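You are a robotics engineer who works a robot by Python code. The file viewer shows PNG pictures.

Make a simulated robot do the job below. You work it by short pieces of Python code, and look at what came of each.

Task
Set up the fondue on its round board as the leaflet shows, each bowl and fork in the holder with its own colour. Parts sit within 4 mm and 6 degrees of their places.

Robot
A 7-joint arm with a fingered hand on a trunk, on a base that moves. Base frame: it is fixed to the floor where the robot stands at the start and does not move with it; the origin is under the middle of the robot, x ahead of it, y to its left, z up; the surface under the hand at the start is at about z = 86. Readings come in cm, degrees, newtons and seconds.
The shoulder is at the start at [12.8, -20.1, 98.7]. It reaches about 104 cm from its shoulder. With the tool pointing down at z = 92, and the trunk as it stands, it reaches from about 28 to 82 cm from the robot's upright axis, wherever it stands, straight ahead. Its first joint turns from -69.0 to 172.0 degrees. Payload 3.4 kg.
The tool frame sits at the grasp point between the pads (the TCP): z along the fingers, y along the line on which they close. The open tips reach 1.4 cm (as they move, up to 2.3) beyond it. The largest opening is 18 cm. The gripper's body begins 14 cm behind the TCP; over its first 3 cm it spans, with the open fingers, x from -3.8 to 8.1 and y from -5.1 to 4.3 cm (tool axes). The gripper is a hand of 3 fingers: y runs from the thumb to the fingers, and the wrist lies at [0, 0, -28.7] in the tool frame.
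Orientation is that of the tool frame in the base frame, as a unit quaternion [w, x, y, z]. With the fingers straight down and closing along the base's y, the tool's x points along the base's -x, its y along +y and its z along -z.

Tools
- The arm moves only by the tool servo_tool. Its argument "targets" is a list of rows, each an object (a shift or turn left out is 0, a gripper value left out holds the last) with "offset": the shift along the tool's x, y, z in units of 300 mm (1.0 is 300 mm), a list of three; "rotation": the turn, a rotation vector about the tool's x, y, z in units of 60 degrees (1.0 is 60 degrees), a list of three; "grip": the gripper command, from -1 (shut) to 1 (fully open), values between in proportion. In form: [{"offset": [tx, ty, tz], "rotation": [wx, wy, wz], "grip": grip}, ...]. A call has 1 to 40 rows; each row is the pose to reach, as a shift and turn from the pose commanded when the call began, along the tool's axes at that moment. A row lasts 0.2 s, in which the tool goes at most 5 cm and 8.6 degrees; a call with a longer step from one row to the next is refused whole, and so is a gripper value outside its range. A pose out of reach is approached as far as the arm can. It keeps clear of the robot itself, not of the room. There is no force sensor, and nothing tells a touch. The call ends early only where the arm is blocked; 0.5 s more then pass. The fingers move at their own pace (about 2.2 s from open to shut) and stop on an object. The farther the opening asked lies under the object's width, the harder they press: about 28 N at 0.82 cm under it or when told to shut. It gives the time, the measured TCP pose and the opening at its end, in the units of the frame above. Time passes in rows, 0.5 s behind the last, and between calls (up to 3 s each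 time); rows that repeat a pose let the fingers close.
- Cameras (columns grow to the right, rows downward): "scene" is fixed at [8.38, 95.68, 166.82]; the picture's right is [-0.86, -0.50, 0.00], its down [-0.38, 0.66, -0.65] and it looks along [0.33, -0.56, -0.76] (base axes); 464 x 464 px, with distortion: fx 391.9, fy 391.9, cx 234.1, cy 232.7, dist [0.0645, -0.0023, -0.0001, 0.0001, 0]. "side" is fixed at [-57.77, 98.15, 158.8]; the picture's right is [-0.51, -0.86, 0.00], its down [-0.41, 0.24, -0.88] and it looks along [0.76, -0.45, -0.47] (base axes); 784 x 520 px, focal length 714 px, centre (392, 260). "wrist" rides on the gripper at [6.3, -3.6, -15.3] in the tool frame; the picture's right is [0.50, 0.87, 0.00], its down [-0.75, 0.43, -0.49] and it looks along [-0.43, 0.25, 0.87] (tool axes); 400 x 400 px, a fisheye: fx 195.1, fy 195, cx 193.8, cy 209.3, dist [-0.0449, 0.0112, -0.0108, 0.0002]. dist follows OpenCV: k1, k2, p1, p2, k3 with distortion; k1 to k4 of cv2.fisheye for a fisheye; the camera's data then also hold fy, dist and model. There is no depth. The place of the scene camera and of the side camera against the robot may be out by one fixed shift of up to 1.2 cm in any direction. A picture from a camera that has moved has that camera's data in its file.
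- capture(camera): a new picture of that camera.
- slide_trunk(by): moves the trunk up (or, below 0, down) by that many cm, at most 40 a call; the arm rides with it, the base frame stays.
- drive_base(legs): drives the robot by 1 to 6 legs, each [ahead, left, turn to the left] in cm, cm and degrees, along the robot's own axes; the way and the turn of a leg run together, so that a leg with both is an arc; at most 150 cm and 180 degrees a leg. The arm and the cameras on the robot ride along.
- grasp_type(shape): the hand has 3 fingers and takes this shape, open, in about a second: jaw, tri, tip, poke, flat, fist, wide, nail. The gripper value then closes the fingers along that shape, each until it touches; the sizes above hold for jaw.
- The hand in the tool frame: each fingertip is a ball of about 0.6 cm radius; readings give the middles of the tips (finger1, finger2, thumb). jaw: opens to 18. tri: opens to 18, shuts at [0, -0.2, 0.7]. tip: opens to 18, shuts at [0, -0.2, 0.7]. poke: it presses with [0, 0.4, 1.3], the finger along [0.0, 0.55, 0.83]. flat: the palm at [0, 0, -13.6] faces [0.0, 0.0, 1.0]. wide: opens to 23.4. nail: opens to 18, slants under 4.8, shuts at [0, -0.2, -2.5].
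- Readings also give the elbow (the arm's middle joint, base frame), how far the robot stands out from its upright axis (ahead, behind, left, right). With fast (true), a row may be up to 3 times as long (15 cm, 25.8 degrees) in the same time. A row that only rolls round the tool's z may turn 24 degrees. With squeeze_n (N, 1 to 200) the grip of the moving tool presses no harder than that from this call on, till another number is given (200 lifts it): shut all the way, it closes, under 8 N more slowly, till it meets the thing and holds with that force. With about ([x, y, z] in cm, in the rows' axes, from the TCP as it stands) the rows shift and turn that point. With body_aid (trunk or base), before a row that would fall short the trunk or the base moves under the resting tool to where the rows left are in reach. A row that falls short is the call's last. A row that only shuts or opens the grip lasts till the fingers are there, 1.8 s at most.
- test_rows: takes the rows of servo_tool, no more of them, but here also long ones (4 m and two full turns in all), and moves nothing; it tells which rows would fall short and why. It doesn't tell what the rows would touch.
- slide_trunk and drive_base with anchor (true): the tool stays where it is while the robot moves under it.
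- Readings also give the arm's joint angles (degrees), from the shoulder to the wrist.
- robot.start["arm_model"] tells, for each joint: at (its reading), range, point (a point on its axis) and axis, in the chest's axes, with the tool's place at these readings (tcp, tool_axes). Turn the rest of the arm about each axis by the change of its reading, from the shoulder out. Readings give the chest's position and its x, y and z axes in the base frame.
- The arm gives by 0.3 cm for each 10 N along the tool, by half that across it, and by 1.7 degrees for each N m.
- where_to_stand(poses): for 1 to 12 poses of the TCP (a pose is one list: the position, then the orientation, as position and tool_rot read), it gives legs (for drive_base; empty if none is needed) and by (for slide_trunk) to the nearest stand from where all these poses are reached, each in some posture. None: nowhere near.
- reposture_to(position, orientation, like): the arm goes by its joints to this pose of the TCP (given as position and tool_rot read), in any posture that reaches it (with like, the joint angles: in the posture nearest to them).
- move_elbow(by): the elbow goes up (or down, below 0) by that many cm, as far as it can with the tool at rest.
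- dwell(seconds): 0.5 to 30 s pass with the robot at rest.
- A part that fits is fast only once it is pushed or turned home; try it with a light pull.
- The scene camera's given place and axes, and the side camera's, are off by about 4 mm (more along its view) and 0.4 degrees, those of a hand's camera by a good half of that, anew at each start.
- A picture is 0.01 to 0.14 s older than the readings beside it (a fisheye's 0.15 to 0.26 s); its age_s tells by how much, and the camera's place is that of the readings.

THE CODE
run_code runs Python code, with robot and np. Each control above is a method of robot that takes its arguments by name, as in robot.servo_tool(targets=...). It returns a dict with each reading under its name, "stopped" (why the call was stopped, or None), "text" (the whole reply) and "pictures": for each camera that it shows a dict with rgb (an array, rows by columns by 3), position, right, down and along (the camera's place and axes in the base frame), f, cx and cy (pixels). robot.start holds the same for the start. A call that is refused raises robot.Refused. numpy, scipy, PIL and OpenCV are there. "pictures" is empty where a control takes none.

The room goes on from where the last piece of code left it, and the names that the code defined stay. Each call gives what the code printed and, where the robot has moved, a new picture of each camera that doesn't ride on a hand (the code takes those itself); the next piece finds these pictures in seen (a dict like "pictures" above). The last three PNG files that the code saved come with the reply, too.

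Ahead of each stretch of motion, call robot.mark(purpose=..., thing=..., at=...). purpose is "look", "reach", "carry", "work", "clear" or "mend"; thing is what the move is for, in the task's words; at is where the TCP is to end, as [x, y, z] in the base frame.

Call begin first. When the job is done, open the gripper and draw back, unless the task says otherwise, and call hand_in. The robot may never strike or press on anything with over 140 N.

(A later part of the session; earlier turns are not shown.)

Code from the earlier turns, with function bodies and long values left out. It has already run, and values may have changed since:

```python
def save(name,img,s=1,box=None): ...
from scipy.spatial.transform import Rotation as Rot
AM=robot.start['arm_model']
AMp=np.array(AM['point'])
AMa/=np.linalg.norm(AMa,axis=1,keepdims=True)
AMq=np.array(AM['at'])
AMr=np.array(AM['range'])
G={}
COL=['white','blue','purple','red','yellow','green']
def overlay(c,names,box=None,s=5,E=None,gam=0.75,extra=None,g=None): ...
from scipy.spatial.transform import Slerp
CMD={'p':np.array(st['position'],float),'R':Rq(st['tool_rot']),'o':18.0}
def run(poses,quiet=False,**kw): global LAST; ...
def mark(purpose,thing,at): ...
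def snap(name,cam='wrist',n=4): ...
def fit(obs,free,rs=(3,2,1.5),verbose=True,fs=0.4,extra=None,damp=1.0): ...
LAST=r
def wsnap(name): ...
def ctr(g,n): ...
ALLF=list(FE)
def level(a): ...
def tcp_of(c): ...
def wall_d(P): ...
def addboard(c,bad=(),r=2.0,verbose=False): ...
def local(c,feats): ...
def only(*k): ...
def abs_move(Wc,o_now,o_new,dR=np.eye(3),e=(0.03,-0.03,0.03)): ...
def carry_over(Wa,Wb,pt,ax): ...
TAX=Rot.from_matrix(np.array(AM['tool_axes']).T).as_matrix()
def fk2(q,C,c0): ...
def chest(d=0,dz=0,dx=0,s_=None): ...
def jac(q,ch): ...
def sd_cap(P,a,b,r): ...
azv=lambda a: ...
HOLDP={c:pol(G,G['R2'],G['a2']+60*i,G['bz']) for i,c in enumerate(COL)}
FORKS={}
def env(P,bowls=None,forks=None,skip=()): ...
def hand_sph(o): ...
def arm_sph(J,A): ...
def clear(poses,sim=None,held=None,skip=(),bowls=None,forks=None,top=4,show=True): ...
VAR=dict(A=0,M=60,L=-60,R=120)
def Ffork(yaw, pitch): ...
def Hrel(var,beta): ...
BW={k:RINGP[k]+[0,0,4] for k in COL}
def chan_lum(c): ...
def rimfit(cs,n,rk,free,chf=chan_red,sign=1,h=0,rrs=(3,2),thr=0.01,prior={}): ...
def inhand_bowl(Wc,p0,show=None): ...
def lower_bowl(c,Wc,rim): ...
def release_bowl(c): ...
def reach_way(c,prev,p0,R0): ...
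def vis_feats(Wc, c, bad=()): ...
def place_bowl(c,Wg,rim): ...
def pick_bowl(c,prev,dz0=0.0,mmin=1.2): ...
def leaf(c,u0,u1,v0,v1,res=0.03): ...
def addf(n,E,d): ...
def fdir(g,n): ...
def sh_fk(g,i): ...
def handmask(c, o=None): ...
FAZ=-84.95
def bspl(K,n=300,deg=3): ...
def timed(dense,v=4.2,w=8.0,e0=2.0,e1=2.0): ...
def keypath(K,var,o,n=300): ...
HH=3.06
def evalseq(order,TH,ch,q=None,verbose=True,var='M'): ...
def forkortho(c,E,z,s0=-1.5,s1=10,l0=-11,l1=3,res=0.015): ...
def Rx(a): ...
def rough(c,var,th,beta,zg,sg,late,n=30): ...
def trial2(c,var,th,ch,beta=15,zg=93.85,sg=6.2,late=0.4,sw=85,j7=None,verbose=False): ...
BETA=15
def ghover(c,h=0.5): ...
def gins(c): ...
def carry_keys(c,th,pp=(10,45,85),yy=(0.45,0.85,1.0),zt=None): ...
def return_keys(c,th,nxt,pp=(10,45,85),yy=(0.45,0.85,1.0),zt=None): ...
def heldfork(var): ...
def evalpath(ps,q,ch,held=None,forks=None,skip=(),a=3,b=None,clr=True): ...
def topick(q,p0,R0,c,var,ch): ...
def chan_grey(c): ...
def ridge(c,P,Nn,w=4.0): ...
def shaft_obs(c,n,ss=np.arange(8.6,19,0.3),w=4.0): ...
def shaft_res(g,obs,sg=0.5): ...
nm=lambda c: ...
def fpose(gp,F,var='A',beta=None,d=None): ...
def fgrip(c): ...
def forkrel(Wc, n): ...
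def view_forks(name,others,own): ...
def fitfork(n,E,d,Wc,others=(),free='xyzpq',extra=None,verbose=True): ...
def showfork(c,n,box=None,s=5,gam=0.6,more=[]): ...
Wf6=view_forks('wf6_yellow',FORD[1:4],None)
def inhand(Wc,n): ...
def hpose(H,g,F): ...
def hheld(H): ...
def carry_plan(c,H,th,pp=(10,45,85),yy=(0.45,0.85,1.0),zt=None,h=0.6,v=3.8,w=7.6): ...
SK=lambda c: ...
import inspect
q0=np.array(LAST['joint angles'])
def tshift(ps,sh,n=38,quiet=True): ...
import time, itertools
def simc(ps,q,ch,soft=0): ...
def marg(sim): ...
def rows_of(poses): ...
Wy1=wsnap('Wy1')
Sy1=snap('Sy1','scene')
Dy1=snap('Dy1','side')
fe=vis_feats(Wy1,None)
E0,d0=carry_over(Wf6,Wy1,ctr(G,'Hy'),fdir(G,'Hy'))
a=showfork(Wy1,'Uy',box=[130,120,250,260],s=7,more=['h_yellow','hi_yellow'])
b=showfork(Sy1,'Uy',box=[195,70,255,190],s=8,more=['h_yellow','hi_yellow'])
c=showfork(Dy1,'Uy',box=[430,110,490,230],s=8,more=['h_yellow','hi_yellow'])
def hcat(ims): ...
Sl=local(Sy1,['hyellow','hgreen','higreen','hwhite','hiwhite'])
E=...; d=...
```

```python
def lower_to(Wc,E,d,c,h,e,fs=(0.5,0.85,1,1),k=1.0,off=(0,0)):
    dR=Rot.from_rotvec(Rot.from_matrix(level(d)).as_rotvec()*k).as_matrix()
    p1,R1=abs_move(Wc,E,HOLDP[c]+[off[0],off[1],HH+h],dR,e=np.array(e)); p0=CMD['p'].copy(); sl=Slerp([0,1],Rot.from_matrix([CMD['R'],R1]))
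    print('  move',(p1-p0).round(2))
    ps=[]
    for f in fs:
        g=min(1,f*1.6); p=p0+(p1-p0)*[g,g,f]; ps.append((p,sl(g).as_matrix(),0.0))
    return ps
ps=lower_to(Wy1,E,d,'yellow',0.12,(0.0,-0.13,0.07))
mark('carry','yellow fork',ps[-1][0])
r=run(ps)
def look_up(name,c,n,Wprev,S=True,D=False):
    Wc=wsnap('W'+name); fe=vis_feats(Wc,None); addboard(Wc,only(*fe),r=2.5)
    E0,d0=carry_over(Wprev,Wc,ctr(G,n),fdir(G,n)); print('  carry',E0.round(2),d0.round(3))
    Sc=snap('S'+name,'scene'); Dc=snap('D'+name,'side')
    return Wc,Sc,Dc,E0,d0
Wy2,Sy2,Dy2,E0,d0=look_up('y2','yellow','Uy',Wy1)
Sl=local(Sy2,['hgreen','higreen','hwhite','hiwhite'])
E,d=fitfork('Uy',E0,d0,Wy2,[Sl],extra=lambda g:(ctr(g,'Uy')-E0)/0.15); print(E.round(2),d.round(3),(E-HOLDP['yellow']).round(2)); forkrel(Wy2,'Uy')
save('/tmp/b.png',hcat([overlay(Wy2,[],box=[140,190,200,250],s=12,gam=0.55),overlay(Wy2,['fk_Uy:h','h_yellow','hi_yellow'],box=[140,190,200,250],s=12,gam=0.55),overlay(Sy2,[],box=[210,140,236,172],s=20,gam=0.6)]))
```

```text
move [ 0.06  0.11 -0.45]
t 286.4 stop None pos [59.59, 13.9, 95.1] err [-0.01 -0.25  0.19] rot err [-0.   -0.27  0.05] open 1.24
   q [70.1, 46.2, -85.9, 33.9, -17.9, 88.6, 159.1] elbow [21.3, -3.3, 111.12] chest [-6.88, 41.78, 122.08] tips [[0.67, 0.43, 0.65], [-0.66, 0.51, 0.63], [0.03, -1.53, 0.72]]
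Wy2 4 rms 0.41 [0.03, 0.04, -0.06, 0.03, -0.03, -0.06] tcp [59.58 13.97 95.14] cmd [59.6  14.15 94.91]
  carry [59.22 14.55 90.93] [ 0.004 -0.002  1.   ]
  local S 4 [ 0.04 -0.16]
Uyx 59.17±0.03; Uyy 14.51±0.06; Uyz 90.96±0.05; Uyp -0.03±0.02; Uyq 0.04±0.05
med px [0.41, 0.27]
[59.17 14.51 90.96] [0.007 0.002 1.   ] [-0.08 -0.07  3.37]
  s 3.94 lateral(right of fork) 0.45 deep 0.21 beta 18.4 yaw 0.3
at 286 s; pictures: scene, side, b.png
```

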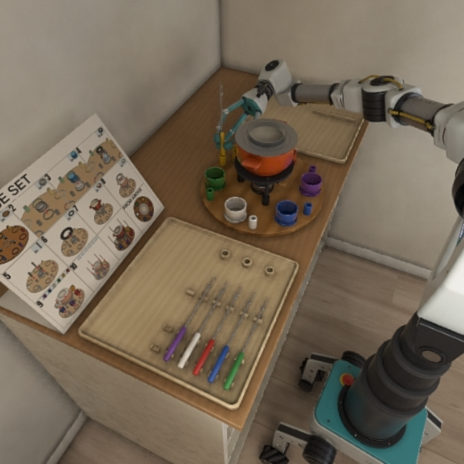

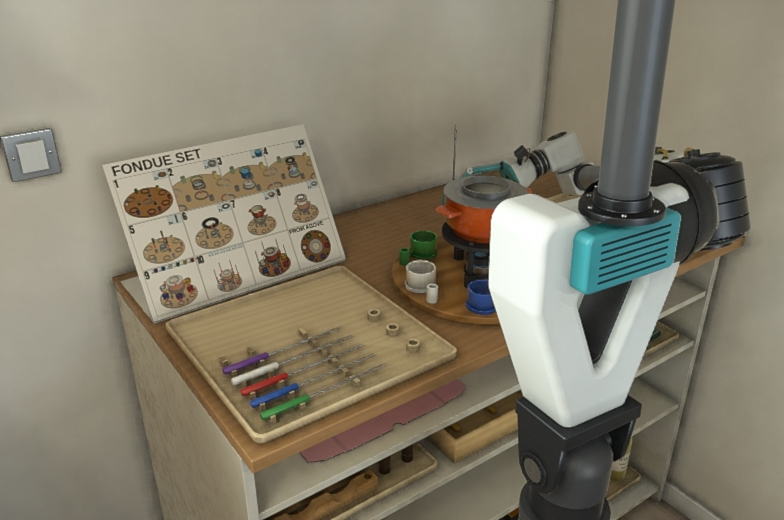

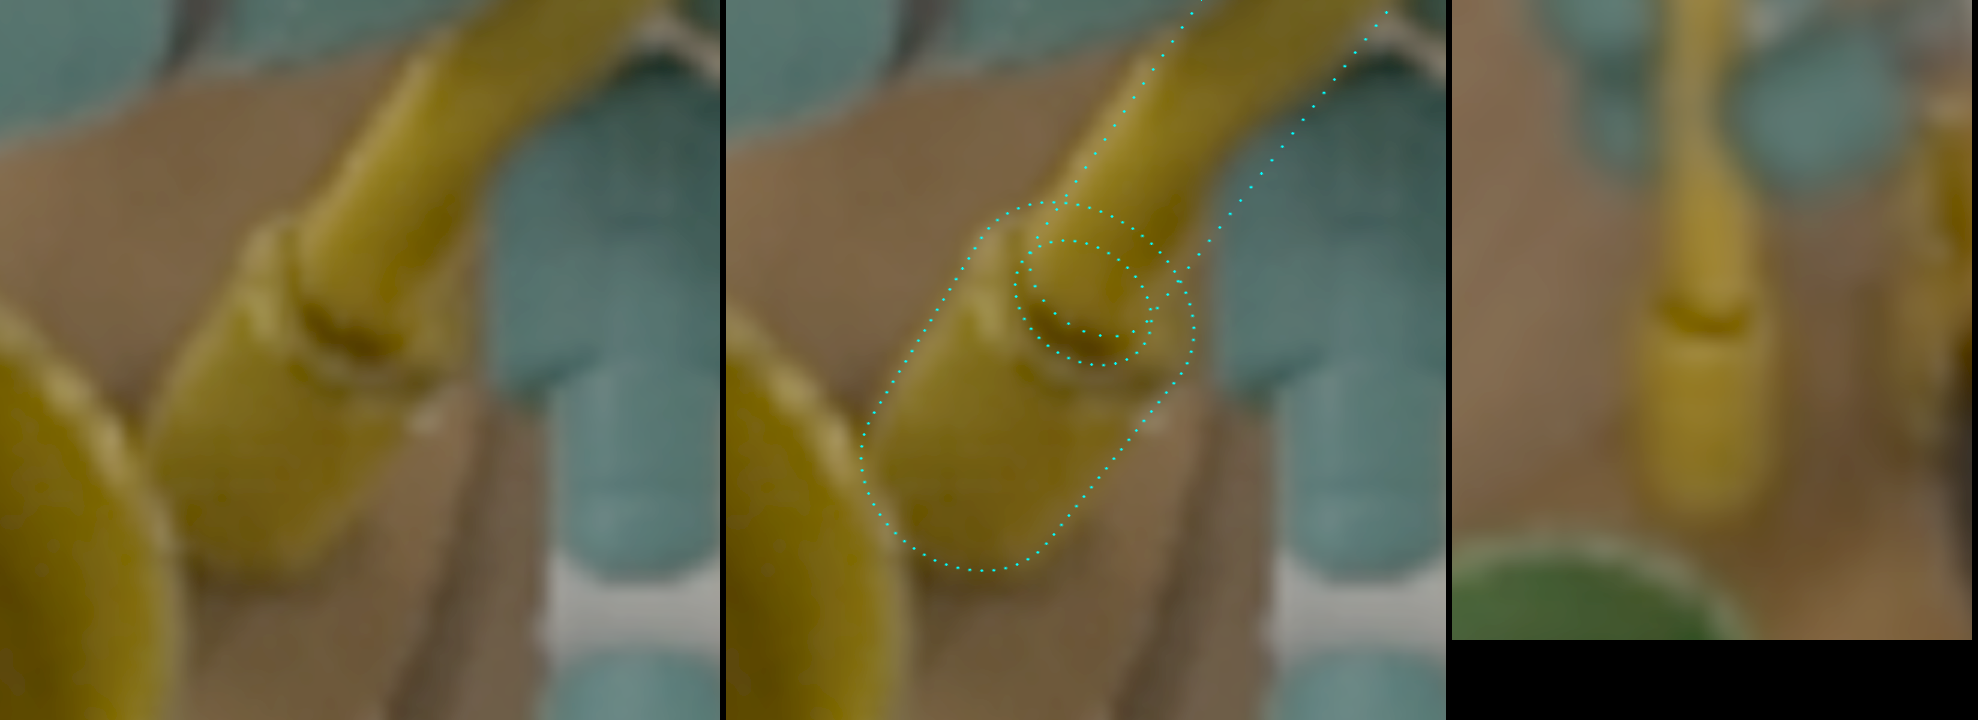

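```python
p0=CMD['p'].copy(); R_=CMD['R']
ps=[(p0+[0.06,0.06,-0.12],R_,0.0),(p0+[0.06,0.06,-0.35],R_,0.0),(p0+[0.06,0.06,-0.6],R_,0.0),(p0+[0.06,0.06,-0.85],R_,0.0)]
mark('carry','yellow fork',ps[-1][0]-[0,0,1.3])
r=run(ps)
Wy3,Sy3,Dy3,E0,d0=look_up('y3','yellow','Uy',Wy2)
Sl=local(Sy3,['hgreen','higreen','hwhite','hiwhite'])
addf('Uy',E0,d0)
save('/tmp/b.png',hcat([overlay(Wy3,[],box=[140,190,200,250],s=12,gam=0.55),overlay(Wy3,['fk_Uy:h','h_yellow','hi_yellow'],box=[140,190,200,250],s=12,gam=0.55),overlay(Sy3,[],box=[210,140,236,172],s=20,gam=0.6)]))
save('/tmp/a.png',hcat([showfork(Wy3,'Uy',box=[150,30,320,250],s=4),showfork(Sl,'Uy',box=[195,70,255,190],s=7),showfork(Dy3,'Uy',box=[430,110,490,230],s=7)]))
```

```text
t 287.5 stop None pos [59.8, 14.04, 94.16] err [ 0.14 -0.17  0.1 ] rot err [-0.13 -0.26  0.04] open 1.24
   q [69.4, 45.4, -86.0, 32.6, -17.7, 88.8, 158.2] elbow [21.4, -2.83, 110.59] chest [-6.88, 41.79, 122.08] tips [[0.67, 0.43, 0.65], [-0.66, 0.51, 0.63], [0.03, -1.53, 0.72]]
Wy3 2 rms 0.15 [-0.02, -0.02, 0.05, -0.04, -0.0, -0.02] tcp [59.65 14.03 94.3 ] cmd [59.66 14.21 94.06]
  carry [59.24 14.58 90.13] [0.006 0.001 1.   ]
  local S 4 [ 0.03 -0.17]
at 288 s; pictures: scene, side, b.png, a.png
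```

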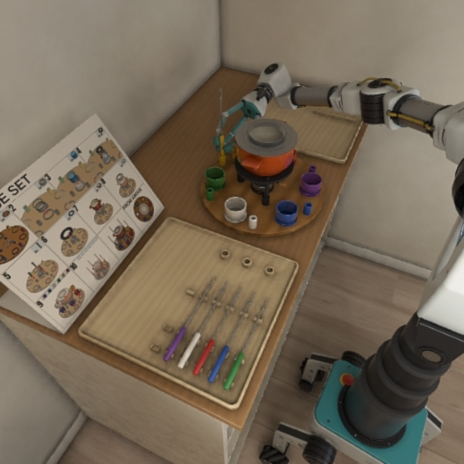

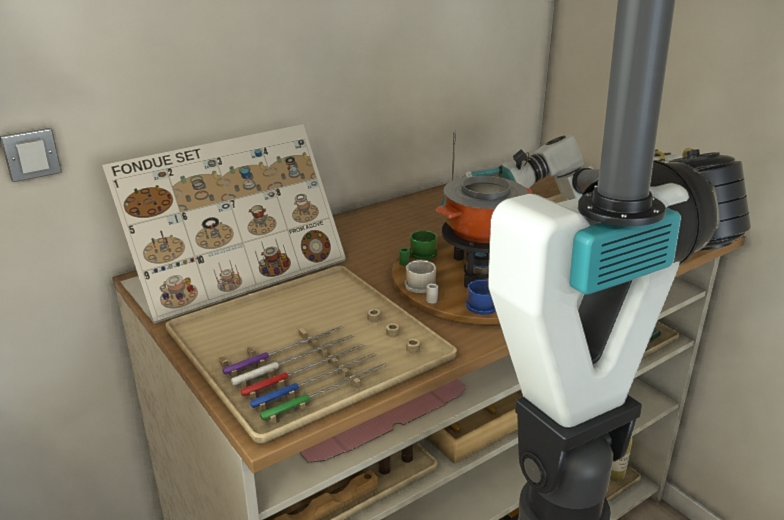

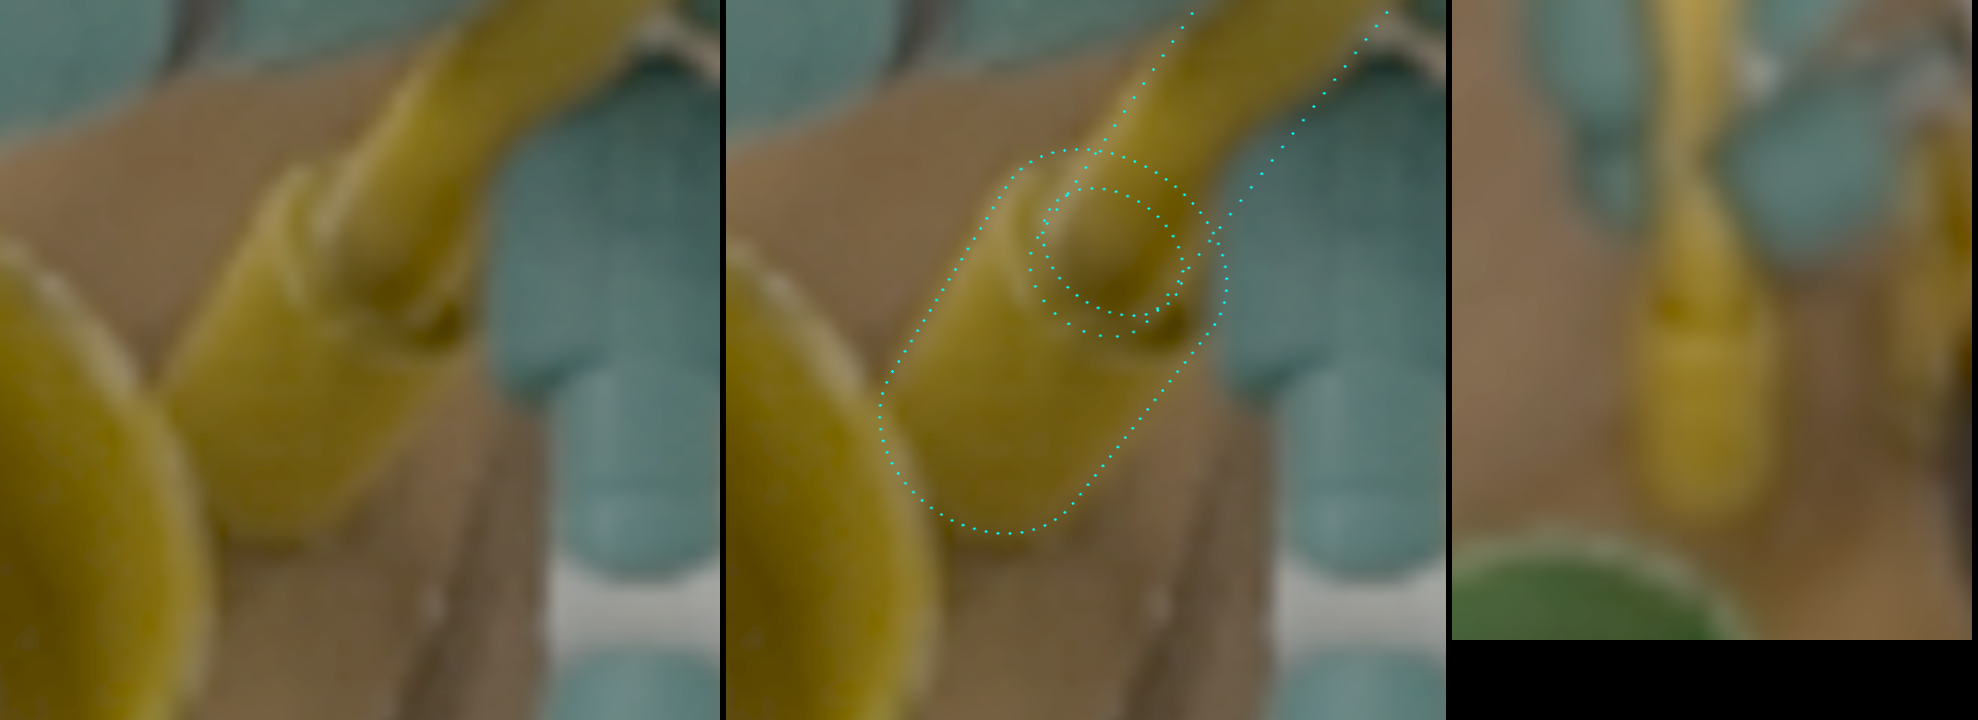

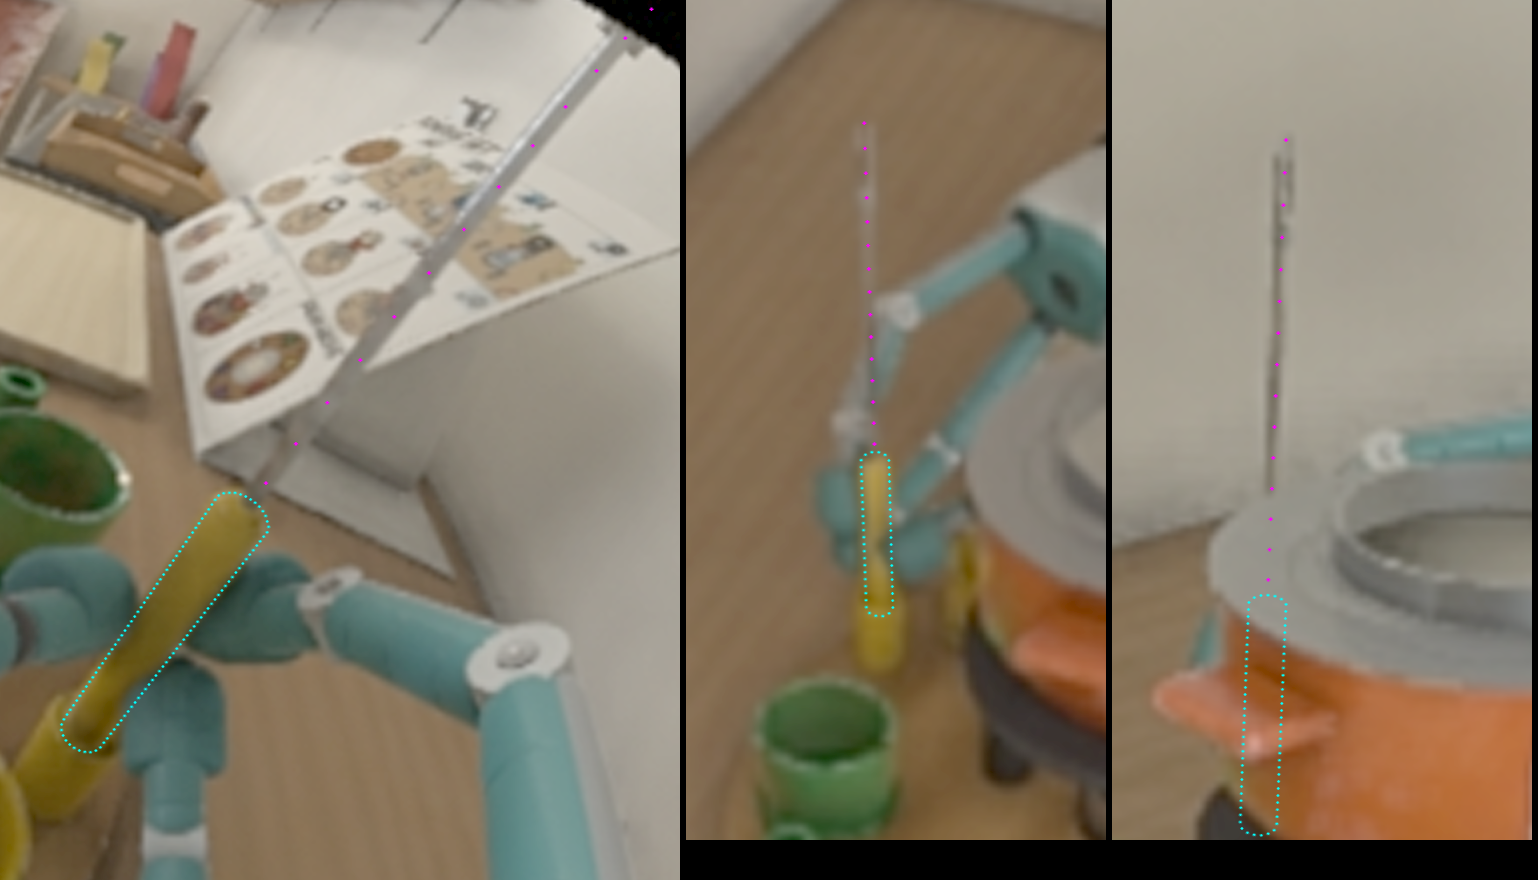

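```python
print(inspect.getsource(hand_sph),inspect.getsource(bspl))
t,R=tcp_of(Wy3); 
for dz,o in [(1.35,1.24),(1.6,1.24),(1.35,2.0),(1.6,2.0),(1.2,2.0),(1.2,2.4)]:
    print(dz,o,end=''); clear([(t-[0,0,dz],R,o)],bowls=BW,forks={},top=5)
t0=time.time(); e_=env(np.random.rand(200,3)*50,BW,FORKS); print(time.time()-t0)
t0=time.time(); s_=simc(ps,q0,chest()); print(time.time()-t0)
```

```text
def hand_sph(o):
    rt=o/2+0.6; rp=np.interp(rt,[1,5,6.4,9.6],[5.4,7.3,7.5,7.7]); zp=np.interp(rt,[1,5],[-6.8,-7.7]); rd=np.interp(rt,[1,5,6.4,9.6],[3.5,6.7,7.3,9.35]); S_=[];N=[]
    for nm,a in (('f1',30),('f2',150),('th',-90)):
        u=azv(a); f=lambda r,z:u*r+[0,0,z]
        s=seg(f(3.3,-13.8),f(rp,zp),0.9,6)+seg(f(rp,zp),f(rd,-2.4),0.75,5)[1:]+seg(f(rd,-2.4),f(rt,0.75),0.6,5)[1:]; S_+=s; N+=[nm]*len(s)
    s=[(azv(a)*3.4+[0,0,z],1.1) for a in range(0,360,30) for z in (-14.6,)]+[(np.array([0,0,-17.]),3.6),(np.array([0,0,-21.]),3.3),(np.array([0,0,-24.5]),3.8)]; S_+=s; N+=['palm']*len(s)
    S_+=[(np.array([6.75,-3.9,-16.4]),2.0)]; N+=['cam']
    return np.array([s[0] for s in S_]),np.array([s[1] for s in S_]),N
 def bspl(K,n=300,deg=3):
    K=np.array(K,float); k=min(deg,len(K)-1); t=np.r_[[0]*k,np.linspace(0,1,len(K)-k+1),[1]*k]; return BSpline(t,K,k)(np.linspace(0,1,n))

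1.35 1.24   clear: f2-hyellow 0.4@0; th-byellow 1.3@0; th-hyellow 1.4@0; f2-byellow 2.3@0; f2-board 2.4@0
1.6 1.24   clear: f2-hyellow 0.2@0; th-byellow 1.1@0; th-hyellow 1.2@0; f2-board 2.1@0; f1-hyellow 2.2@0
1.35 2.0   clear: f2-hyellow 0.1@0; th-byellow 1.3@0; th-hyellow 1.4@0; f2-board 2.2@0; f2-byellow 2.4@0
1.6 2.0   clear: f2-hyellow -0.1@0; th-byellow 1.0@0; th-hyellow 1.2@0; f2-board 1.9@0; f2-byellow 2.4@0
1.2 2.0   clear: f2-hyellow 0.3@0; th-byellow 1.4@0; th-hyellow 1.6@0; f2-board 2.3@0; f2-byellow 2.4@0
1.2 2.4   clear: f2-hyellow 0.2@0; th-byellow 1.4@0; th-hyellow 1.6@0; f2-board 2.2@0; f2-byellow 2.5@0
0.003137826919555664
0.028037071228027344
at 288 s; pictures: none, as the robot has not moved
```

```python
p0=CMD['p'].copy(); R_=CMD['R']
ps=[(p0+[-0.04*f,0,-1.25*f],R_,0.0) for f in (0.3,0.65,0.9,1.0)]
mark('carry','yellow fork',ps[-1][0])
r=run(ps)
assert r['position'][2]-CMD['p'][2]<0.3
Wy4=wsnap('Wy4'); Sy4=snap('Sy4','scene'); Dy4=snap('Dy4','side')
E0,d0=carry_over(Wy3,Wy4,ctr(G,'Uy'),fdir(G,'Uy')); addf('Uy',E0,d0); print(E0.round(2),d0.round(3))
save('/tmp/a.png',hcat([showfork(Wy4,'Uy',box=[150,30,320,250],s=4),showfork(Sy4,'Uy',box=[195,70,255,190],s=7),showfork(Dy4,'Uy',box=[430,110,490,230],s=7)]))
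```

```text
t 288.7 stop None pos [59.56, 14.05, 92.97] err [-0.06 -0.16  0.16] rot err [-0.02 -0.29 -0.07] open 1.24
   q [68.5, 44.1, -86.2, 30.3, -17.3, 89.6, 156.8] elbow [21.93, -2.05, 109.66] chest [-6.88, 41.79, 122.08] tips [[0.7, 0.59, 0.69], [-0.66, 0.51, 0.63], [0.03, -1.53, 0.72]]
[59.26 14.65 88.82] [0.005 0.001 1.   ]
at 289 s; pictures: scene, side, a.png
```

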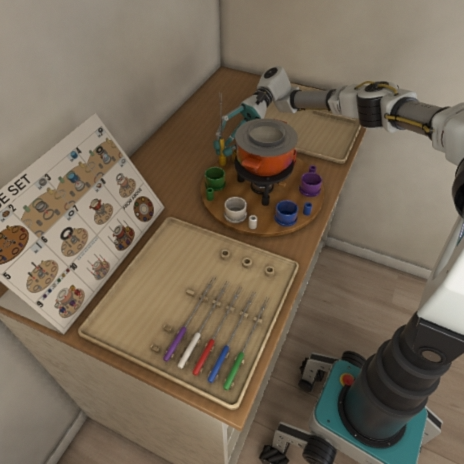

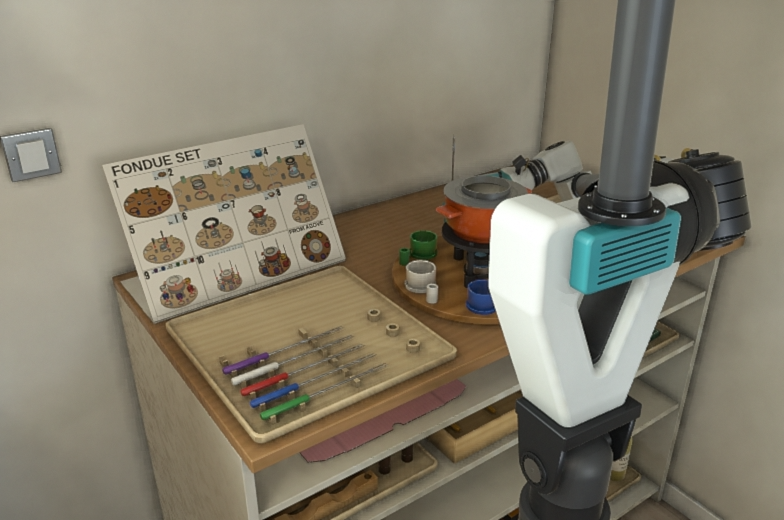

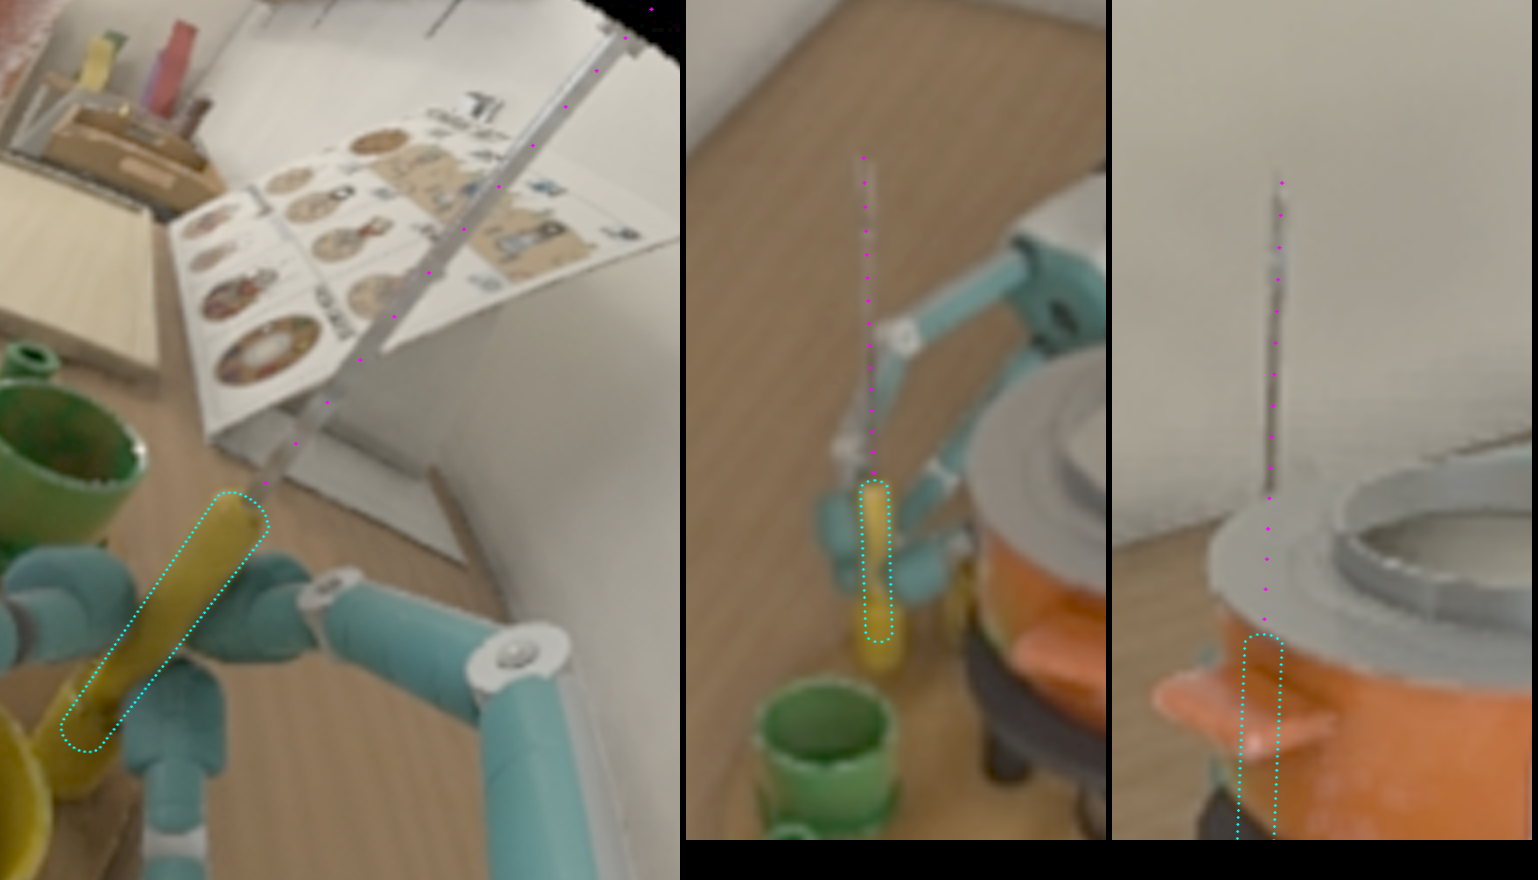

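```python
p0=CMD['p'].copy(); R_=CMD['R']
ps=[(p0,R_,2.0),(p0+[-0.08,0,0.2],R_,2.4)]
mark('clear','yellow fork',ps[-1][0])
r=run(ps)
Wy5=wsnap('Wy5'); Sy5=snap('Sy5','scene'); Dy5=snap('Dy5','side')
addf('Uy',HOLDP['yellow']+[0,0,0.0],[0,0,1])
save('/tmp/a.png',hcat([showfork(Wy5,'Uy',box=[150,30,320,250],s=4),showfork(Sy5,'Uy',box=[195,70,255,190],s=7),showfork(Dy5,'Uy',box=[430,110,490,230],s=7)]))
```

```text
t 290.2 stop None pos [59.57, 14.07, 93.0] err [ 0.03 -0.14 -0.01] rot err [-0.06 -0.2   0.09] open 2.43
   q [68.4, 44.7, -86.1, 31.2, -17.4, 89.3, 157.0] elbow [21.37, -2.37, 109.89] chest [-6.88, 41.79, 122.08] tips [[1.62, 0.93, 0.7], [-1.54, 0.9, 0.66], [-0.03, -1.96, 0.67]]
at 290 s; pictures: scene, side, a.png
```

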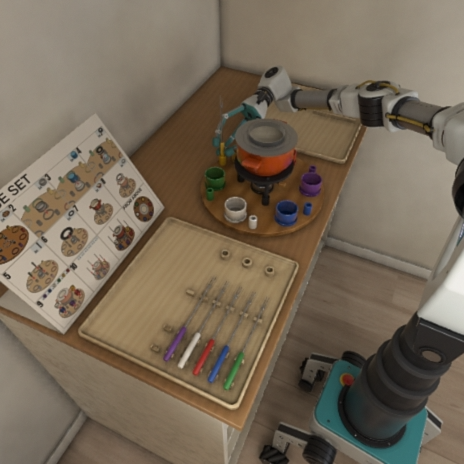

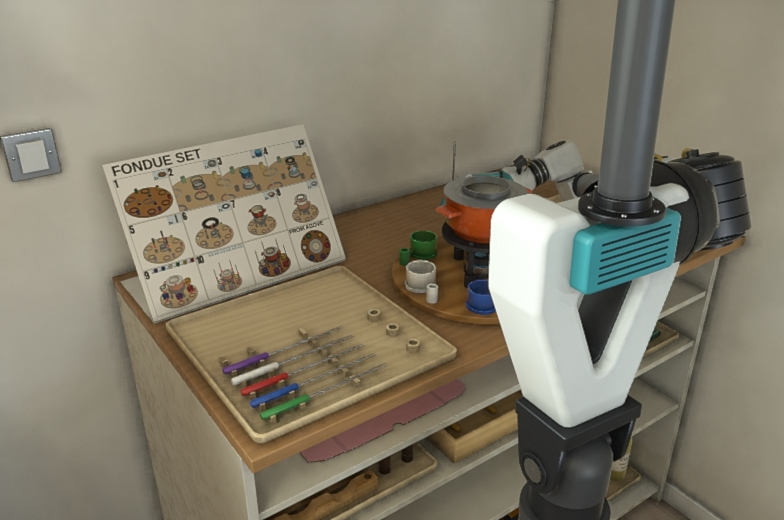

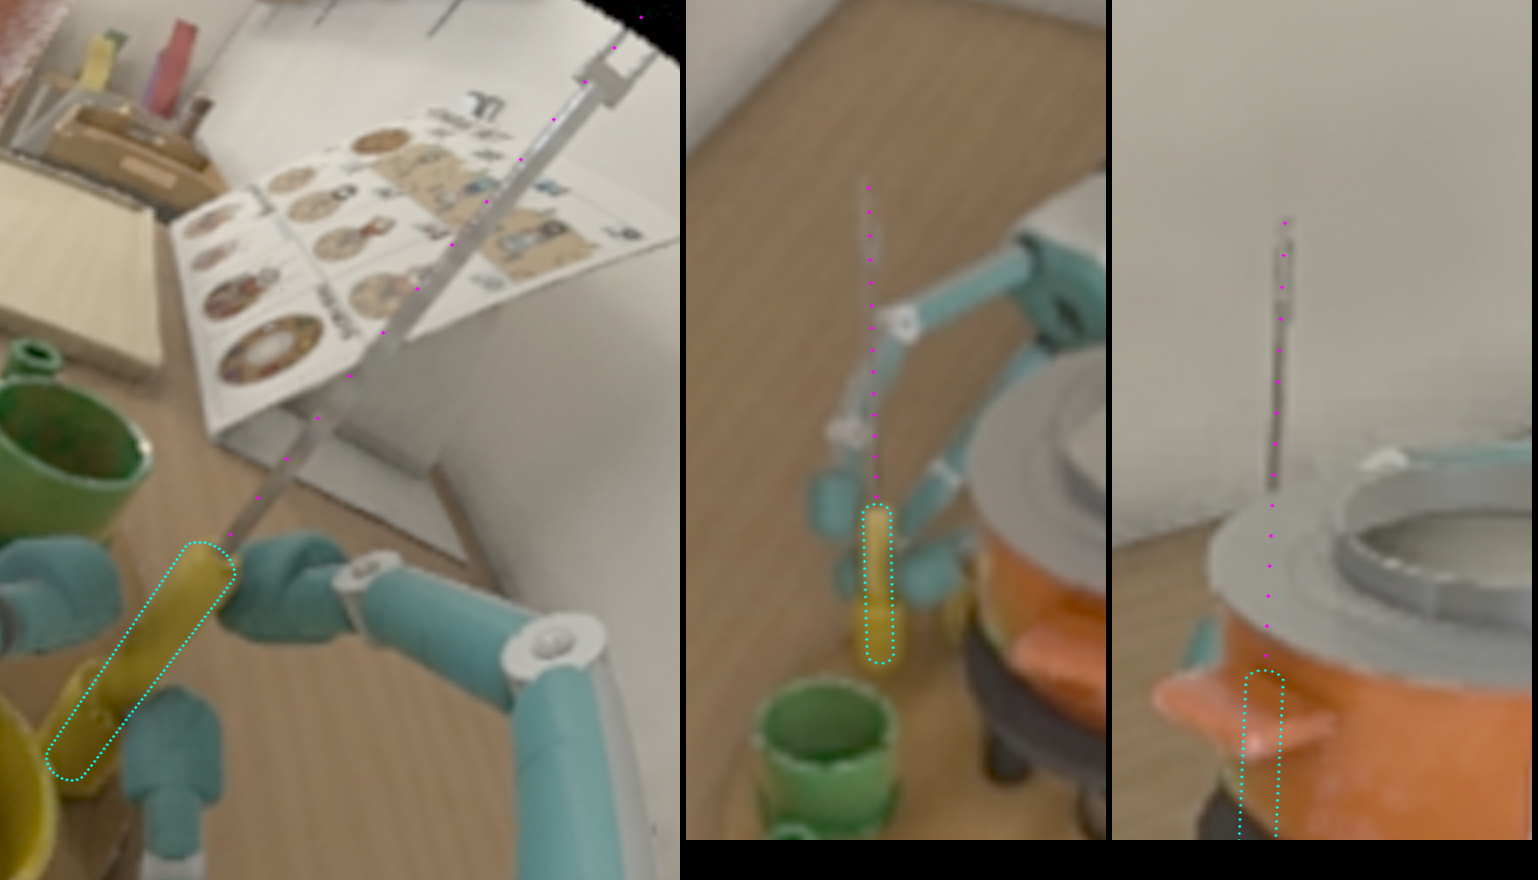

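```python
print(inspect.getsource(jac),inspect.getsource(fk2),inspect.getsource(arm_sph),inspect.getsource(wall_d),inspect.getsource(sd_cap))
FORKS['yellow']=(HOLDP['yellow']+[0,0,.5],HOLDP['yellow']+[0,0,22.4])
print({k:(np.round(v[0],1),np.round(v[1],1)) for k,v in FORKS.items()}); print({k:np.round(v,1) for k,v in BW.items()},VAR)
import os; print(os.cpu_count())
try:
    import numba; print('numba')
except Exception as e: print(e)
```

```text
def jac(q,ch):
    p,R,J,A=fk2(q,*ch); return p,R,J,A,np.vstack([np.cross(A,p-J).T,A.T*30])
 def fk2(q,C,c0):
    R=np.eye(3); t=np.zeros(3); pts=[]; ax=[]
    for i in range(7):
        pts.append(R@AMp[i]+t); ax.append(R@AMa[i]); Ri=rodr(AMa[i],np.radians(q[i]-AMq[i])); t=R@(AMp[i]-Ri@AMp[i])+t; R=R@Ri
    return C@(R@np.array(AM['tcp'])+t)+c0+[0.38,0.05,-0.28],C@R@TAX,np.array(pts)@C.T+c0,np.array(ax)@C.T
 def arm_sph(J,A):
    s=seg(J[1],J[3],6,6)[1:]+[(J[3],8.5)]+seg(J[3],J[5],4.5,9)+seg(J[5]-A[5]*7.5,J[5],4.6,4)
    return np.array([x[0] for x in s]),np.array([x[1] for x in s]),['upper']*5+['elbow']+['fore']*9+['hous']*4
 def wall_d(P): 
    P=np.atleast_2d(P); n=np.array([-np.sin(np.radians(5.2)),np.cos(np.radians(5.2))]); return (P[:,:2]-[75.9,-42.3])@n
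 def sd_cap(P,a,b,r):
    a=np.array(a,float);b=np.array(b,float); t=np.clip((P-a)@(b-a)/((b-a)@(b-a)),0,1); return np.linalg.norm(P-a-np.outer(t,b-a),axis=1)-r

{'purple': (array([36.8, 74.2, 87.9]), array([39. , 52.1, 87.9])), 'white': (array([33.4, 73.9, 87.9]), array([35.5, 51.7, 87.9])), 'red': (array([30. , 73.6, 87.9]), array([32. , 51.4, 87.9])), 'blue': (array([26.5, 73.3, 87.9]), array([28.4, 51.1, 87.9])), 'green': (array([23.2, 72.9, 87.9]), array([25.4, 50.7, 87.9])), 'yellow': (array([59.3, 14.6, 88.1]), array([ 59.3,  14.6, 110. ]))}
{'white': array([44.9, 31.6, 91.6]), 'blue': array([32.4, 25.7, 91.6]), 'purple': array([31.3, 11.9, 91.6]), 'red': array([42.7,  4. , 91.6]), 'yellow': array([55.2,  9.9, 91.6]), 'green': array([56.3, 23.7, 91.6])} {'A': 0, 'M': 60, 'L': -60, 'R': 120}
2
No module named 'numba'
at 290 s; pictures: none, as the robot has not moved
```

```python
from scipy.interpolate import BSpline
AMaN=np.array(AMa,float); AMpN=np.array(AMp,float); TCP0=np.array(AM['tcp'],float)
KX=np.array([[[0,-a[2],a[1]],[a[2],0,-a[0]],[-a[1],a[0],0]] for a in AMaN]); KX2=KX@KX
def bfk(q,ch):
    N=len(q); C,c0=ch; R=np.tile(C,(N,1,1)); t=np.tile(c0,(N,1)).astype(float); J=np.empty((N,7,3)); A=np.empty((N,7,3)); an=np.radians(q-np.array(AMq))
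    for i in range(7):
        J[:,i]=R@AMpN[i]+t; A[:,i]=R@AMaN[i]; R=R@(np.eye(3)+np.sin(an[:,i])[:,None,None]*KX[i]+(1-np.cos(an[:,i]))[:,None,None]*KX2[i]); t=J[:,i]-R@AMpN[i]
    return R@TCP0+t+[0.38,0.05,-0.28],R@TAX,J,A
def brv(M):
    v=np.stack([M[...,2,1]-M[...,1,2],M[...,0,2]-M[...,2,0],M[...,1,0]-M[...,0,1]],-1)/2; s=np.linalg.norm(v,axis=-1); c=(np.trace(M,axis1=-2,axis2=-1)-1)/2
    return v*(np.arctan2(s,c)/np.maximum(s,1e-9))[...,None]
def bsim(P,Rs,q0,ch,it=3):
    N,T=P.shape[:2]; q=np.tile(np.array(q0,float),(N,1)); Q=np.empty((N,T,7)); JJ=np.empty((N,T,7,3)); AA=np.empty((N,T,7,3)); Er=np.empty((N,T))
    for k in range(T):
        for i in range(it+1):
            p,R,J,A=bfk(q,ch); e=np.c_[P[:,k]-p,brv(Rs[:,k]@R.transpose(0,2,1))*30]
            if i==it: break
            Jm=np.concatenate([np.cross(A,p[:,None]-J),A*30],2).transpose(0,2,1)
            d=np.degrees((Jm.transpose(0,2,1)@np.linalg.solve(Jm@Jm.transpose(0,2,1)+0.5*np.eye(6),e[...,None]))[...,0])
            q=q+d*np.minimum(1,15/np.maximum(np.abs(d).max(1),1e-9))[:,None]
        Q[:,k]=q; JJ[:,k]=J; AA[:,k]=A; Er[:,k]=np.linalg.norm(e,axis=1)
    return Q,JJ,AA,Er
def bR(yaw,pitch,roll):
    y,p,r=np.radians(yaw),np.radians(pitch),np.radians(roll); z=np.zeros_like(y); h=np.stack([np.cos(y),np.sin(y),z],-1); up=np.array([0,0,1.])
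    t=h*np.cos(p)[...,None]+up*np.sin(p)[...,None]; a=h*np.sin(p)[...,None]-up*np.cos(p)[...,None]; F=np.stack([t,np.cross(a,t),a],-1)
    Z=np.stack([np.stack([np.cos(r),-np.sin(r),z],-1),np.stack([np.sin(r),np.cos(r),z],-1),np.stack([z,z,z+1],-1)],-2)
    return F@Hrel('A',BETA)@Z
def basis(n,T,deg=3):
    t=np.r_[[0]*deg,np.linspace(0,1,n-deg+1),[1]*deg]; return BSpline(t,np.eye(n),deg)(np.linspace(0,1,T))
def envmin(P,forks):
    # a lighter form of env: one distance per point
    d=env(P,BW,forks,skip=()); return np.min(list(d.values()),0)
def pcost(K,q0,ch,o,held,forks,T=30,creq=3.5,det=False,q_end=None):
    B=np.einsum('tk,nkd->ntd',basis(K.shape[1],T),K); P=B[...,:3]; Rs=bR(B[...,3],B[...,4],B[...,5]); N=len(K)
    Q,JJ,AA,Er=bsim(P,Rs,q0,ch)
    dp=np.linalg.norm(np.diff(P,axis=1),axis=2); da=np.degrees(np.linalg.norm(brv(Rs[:,1:]@Rs[:,:-1].transpose(0,1,3,2)),axis=2)); ds=np.maximum(dp/4,da/7.8); rows=ds.sum(1)
    M=np.minimum(Q-AMr[:,0],AMr[:,1]-Q); M[...,3]-=16; m=M.min(1)
    hp,hr,hn=hand_sph(o); keep=[i for i,x in enumerate(hn) if x!='palm' and i%2==1 or x=='cam' or x=='palm' and (i%3==0 or hr[i]>2)]; hp,hr=hp[keep],hr[keep]
    if held is not None: hp=np.vstack([hp,held[0][::3]]); hr=np.r_[hr,held[1][::3]]
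    X=np.einsum('ntij,kj->ntki',Rs,hp)+P[:,:,None]
    f=np.linspace(0,1,7)[None,None,:,None]; Y=np.concatenate([JJ[:,:,3:4]*(1-f)+JJ[:,:,5:6]*f,(JJ[:,:,5]-AA[:,:,5]*7.5)[:,:,None],((JJ[:,:,1]+JJ[:,:,3])/2)[:,:,None]],2); ar=np.r_[8.5,[4.5]*6,4.6,6]
    D=envmin(np.concatenate([X,Y],2).reshape(-1,3),forks).reshape(N,T,-1)-np.r_[hr,ar]
    s=np.c_[np.zeros(N),np.cumsum(dp,1)]; req=np.minimum(creq,np.minimum(D[:,:1]+0.3*np.maximum(s-0.5,0)[...,None],D[:,-1:]+0.3*np.maximum(s[:,-1:]-s-0.5,0)[...,None])); v=np.maximum(req-D,0).max(2)
    jr=(np.abs(np.diff(Q,axis=1)).max(2)/np.maximum(ds,1e-3)).max(1)
    acc=(np.linalg.norm(np.diff(K[...,:3],2,axis=1),axis=2)**2).sum(1)/400+(np.diff(K[...,3:],2,axis=1)**2).sum((1,2))/6000
    c=rows+0.08*dp.sum(1)+0.02*da.sum(1)+0.25*(np.maximum(12-m,0)**2).sum(1)+6*(v**2).sum(1)+8*v.max(1)+20*Er.max(1)+0.3*np.maximum(jr-12,0)**2+acc
    if det: return f'cost {c[0]:.0f} rows {rows[0]:.0f} len {dp.sum(1)[0]:.0f} turn {da.sum(1)[0]:.0f} m {m[0].min():.0f}(J{m[0].argmin()+1}) viol {v[0].max():.1f} jr {jr[0]:.0f} err {Er[0].max():.1f} q {Q[0,-1].round().astype(int).tolist()}',Q[0,-1],c[0]
    return c
def optim(K0,free,q0,ch,o,held,forks,N=60,G_=22,sg=(5,5,4,20,15,10),seed=0,**kw):
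    rng=np.random.default_rng(seed); K0=np.array(K0,float); mu=K0[free].copy(); S=np.tile(np.array(sg,float),(len(free),1)); best=(1e9,None)
    for g in range(G_):
        z=rng.standard_normal((N,)+mu.shape); z=0.75*z+0.66*rng.standard_normal((N,1,6)); K=np.tile(K0,(N,1,1)); K[:,free]=mu+z*S; K[0,free]=mu
        if best[1] is not None: K[1]=best[1]
        c=pcost(K,q0,ch,o,held,forks,**kw); i=np.argsort(c)[:N//6]
        if c[i[0]]<best[0]: best=(c[i[0]],K[i[0]].copy())
        el=K[i][:,free]; S=0.65*S+0.35*np.sqrt(((el-mu)**2).mean(0)); mu=el.mean(0)
    s,qe,c=pcost(best[1][None],q0,ch,o,held,forks,det=True,**kw); return best[1],s,qe,c
def key(g,yaw,pitch,var): return np.r_[fpose(g,Ffork(yaw,pitch),var)[0],yaw,pitch,VAR[var]]
def ret_K(k0,nxt,var,h=1.3,zt=114):
    b=-azv(k0[3]); k1=key(fgrip(nxt)+[0,0,h],FAZ,0,var); z=np.zeros(3)
    K=[k0,k0+np.r_[b*3+[0,0,1.0],z]]
    for f,fy,fp in [(0.05,0.02,0.15),(0.25,0.2,0.55),(0.55,0.55,0.9),(0.88,0.9,1)]:
        k=k0+(k1-k0)*[f,f,f,fy,fp,fy]; k[:3]+=b*5*(1-f); k[2]=zt if 0.1<f<0.8 else (zt+k[2])/2; K.append(k)
    return np.array(K+[k1+[0,0,4.5,0,0,0],k1])
k0=np.r_[CMD['p'],-278,93,0]; print(np.degrees(np.linalg.norm(brv(bR(*k0[3:])@CMD['R'].T))))
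qn=np.array(LAST['joint angles']); t0=time.time()
Kr,s,qe,c=optim(ret_K(k0,'red','A'),[2,3,4,5],qn,chest(),2.7,None,FORKS); print(s,time.time()-t0); print(Kr.round())
```

```text
6.60889778226687
cost 57 rows 29 len 94 turn 221 m 6(J4) viol 0.3 jr 9 err 0.0 q [90, -3, -94, 86, -90, 72, 84] 5.379063606262207
[[  60.   14.   93. -278.   93.    0.]
 [  59.   11.   94. -278.   93.    0.]
 [  61.    2.  107. -295.   71.  -27.]
 [  50.   16.  113. -258.   52.  -35.]
 [  40.   35.  112. -219.   26.  -33.]
 [  32.   57.  100. -147.   13.  -16.]
 [  30.   70.   94.  -85.    0.    0.]
 [  30.   70.   90.  -85.    0.    0.]]
at 290 s; pictures: none, as the robot has not moved
```

```python
from scipy.optimize import least_squares
def dec(R,g): 
    s=least_squares(lambda x:np.r_[brv(bR(*x)@R.T)*57.3,(x-g)*0.01],np.array(g,float)); return s.x
k0=np.r_[CMD['p'],dec(CMD['R'],np.array([-278,87,0.]))]; print(k0.round(1))
def nomheld(var):
    p,R=fpose(np.zeros(3),np.eye(3),var); return hheld(dict(p=p,R=R))
def car_K(k0,k1,c,zt=None):
    z=np.zeros(3); zt=zt or dict(red=118,purple=116,green=103,white=100,blue=104,yellow=110)[c]; big=abs(k1[3]-k0[3])>120
    K=[k0,k0+np.r_[0,0,3.5,z]]
    for f,fy,fp in ([(0.12,0.1,0),(0.45,0.45,0.1),(0.75,0.8,0.45),(0.97,0.98,0.85)] if big else [(0.12,0.1,0.15),(0.45,0.45,0.5),(0.75,0.8,0.85),(0.97,0.98,1)]):
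        k=k0+(k1-k0)*[f,f,f,fy,fp,fy]; k[2]=zt if 0.2<f<0.8 else (zt+k[2])/2+1; K.append(k)
    return np.array(K+[k1+[0,0,3.5,0,0,0],k1])
UP=lambda c:(HOLDP[c]+[0,0,.5],HOLDP[c]+[0,0,22.4])
def fset(done,hold=None): return {c:(UP(c) if c in done else FORKS0[c]) for c in COL if c!=hold and (c in done or c in FORKS0)}
FORKS0={c:v for c,v in FORKS.items() if c!='yellow'}
def endclear(c,var,th,done):
    p,R=fpose(gins(c),Ffork(th,90),var); return clear([(p,R,1.24),(p+[0,0,0.1],R,2.4)],bowls=BW,forks=fset(done,c),skip=['h'+c],show=False,top=2)
def qpick(c,var,ch,q=None):
    return topick(np.array([90,-3,-94,86,-90,72,84.]) if q is None else q,*fpose(fgrip('red'),Ffork(FAZ,0),'A'),c,var,ch)
def trycarry(c,var,th,done,ch,q=None,**kw):
    a=key(fgrip(c)+[0,0,2],FAZ,0,var); b=key(ghover(c,0.6),th,90,var)
    K,s,qe,cst=optim(car_K(a,b,c),[2,3,4,5],qpick(c,var,ch,q),ch,1.24,nomheld(var),fset(done,c),sg=(4,4,3,15,12,0.01),**kw)
    print(c,var,th,s,'|',endclear(c,var,th,done)[1]); return K,qe,cst
t0=time.time(); RES={}
for var,th in [('A',-270),('A',-280),('A',-290),('A',-305),('A',-320),('A',20),('M',-262)]:
    RES['red',var,th]=trycarry('red',var,th,['yellow'],chest())
for var,th in [('M',-47),('M',-60),('A',-72),('A',-85)]:
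    RES['green',var,th]=trycarry('green',var,th,['yellow','red'],chest())
print(time.time()-t0)
```

```text
[  59.5   14.2   93.  -277.7   86.4    0.3]
red A -270 cost 83 rows 35 len 102 turn 248 m 4(J6) viol 0.0 jr 13 err 0.0 q [78, 51, -132, 25, 16, 111, 140] | th-bred 1.6@1; f2-counter 2.4@1
red A -280 cost 47 rows 31 len 91 turn 235 m 11(J6) viol 0.0 jr 8 err 0.0 q [60, 64, -80, 45, -14, 94, 154] | th-bred 1.3@1; f2-counter 2.4@1
red A -290 cost 50 rows 31 len 91 turn 240 m 10(J6) viol 0.0 jr 10 err 0.0 q [60, 74, -87, 63, -5, 77, 153] | th-bred 1.1@1; f2-counter 2.4@1
red A -305 cost 57 rows 34 len 94 turn 247 m 9(J6) viol 0.0 jr 12 err 0.0 q [57, 86, -89, 85, 7, 53, 147] | th-bred 1.0@1; f2-counter 2.4@1
red A -320 cost 68 rows 36 len 93 turn 264 m 6(J6) viol 0.0 jr 15 err 0.0 q [64, 94, -99, 105, 28, 31, 130] | th-bred 1.0@1; f2-board 2.2@1
red A 20 cost 45 rows 26 len 104 turn 149 m 12(J6) viol 0.0 jr 12 err 0.0 q [82, 98, -104, 110, -133, -10, -57] | th-bred 1.1@0; f2-board 1.8@1
red M -262 cost 941 rows 33 len 102 turn 214 m -29(J7) viol 0.0 jr 31 err 2.1 q [72, 42, -135, 6, 19, 126, 198] | f2-bred 1.6@1; f2-board 2.1@1
green M -47 cost 21 rows 13 len 53 turn 98 m 11(J6) viol 0.0 jr 8 err 0.0 q [109, -6, -135, 90, -120, 104, 113] | f1-bwhite 1.7@0; f2-board 1.9@1
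green M -60 cost 27 rows 14 len 53 turn 97 m 7(J6) viol 0.0 jr 7 err 0.0 q [106, -10, -135, 75, -112, 107, 110] | f1-bwhite 1.7@1; f2-board 2.1@1
green A -72 cost 43 rows 15 len 55 turn 98 m 3(J6) viol 0.0 jr 9 err 0.0 q [103, -13, -136, 61, -105, 112, 47] | f2-board 1.7@1; f2-bwhite 2.0@1
green A -85 cost 83 rows 15 len 54 turn 99 m -2(J6) viol 0.0 jr 11 err 0.0 q [96, -17, -137, 41, -103, 117, 41] | f2-board 1.7@1; f2-counter 2.4@1
57.221402168273926
at 290 s; pictures: none, as the robot has not moved
```

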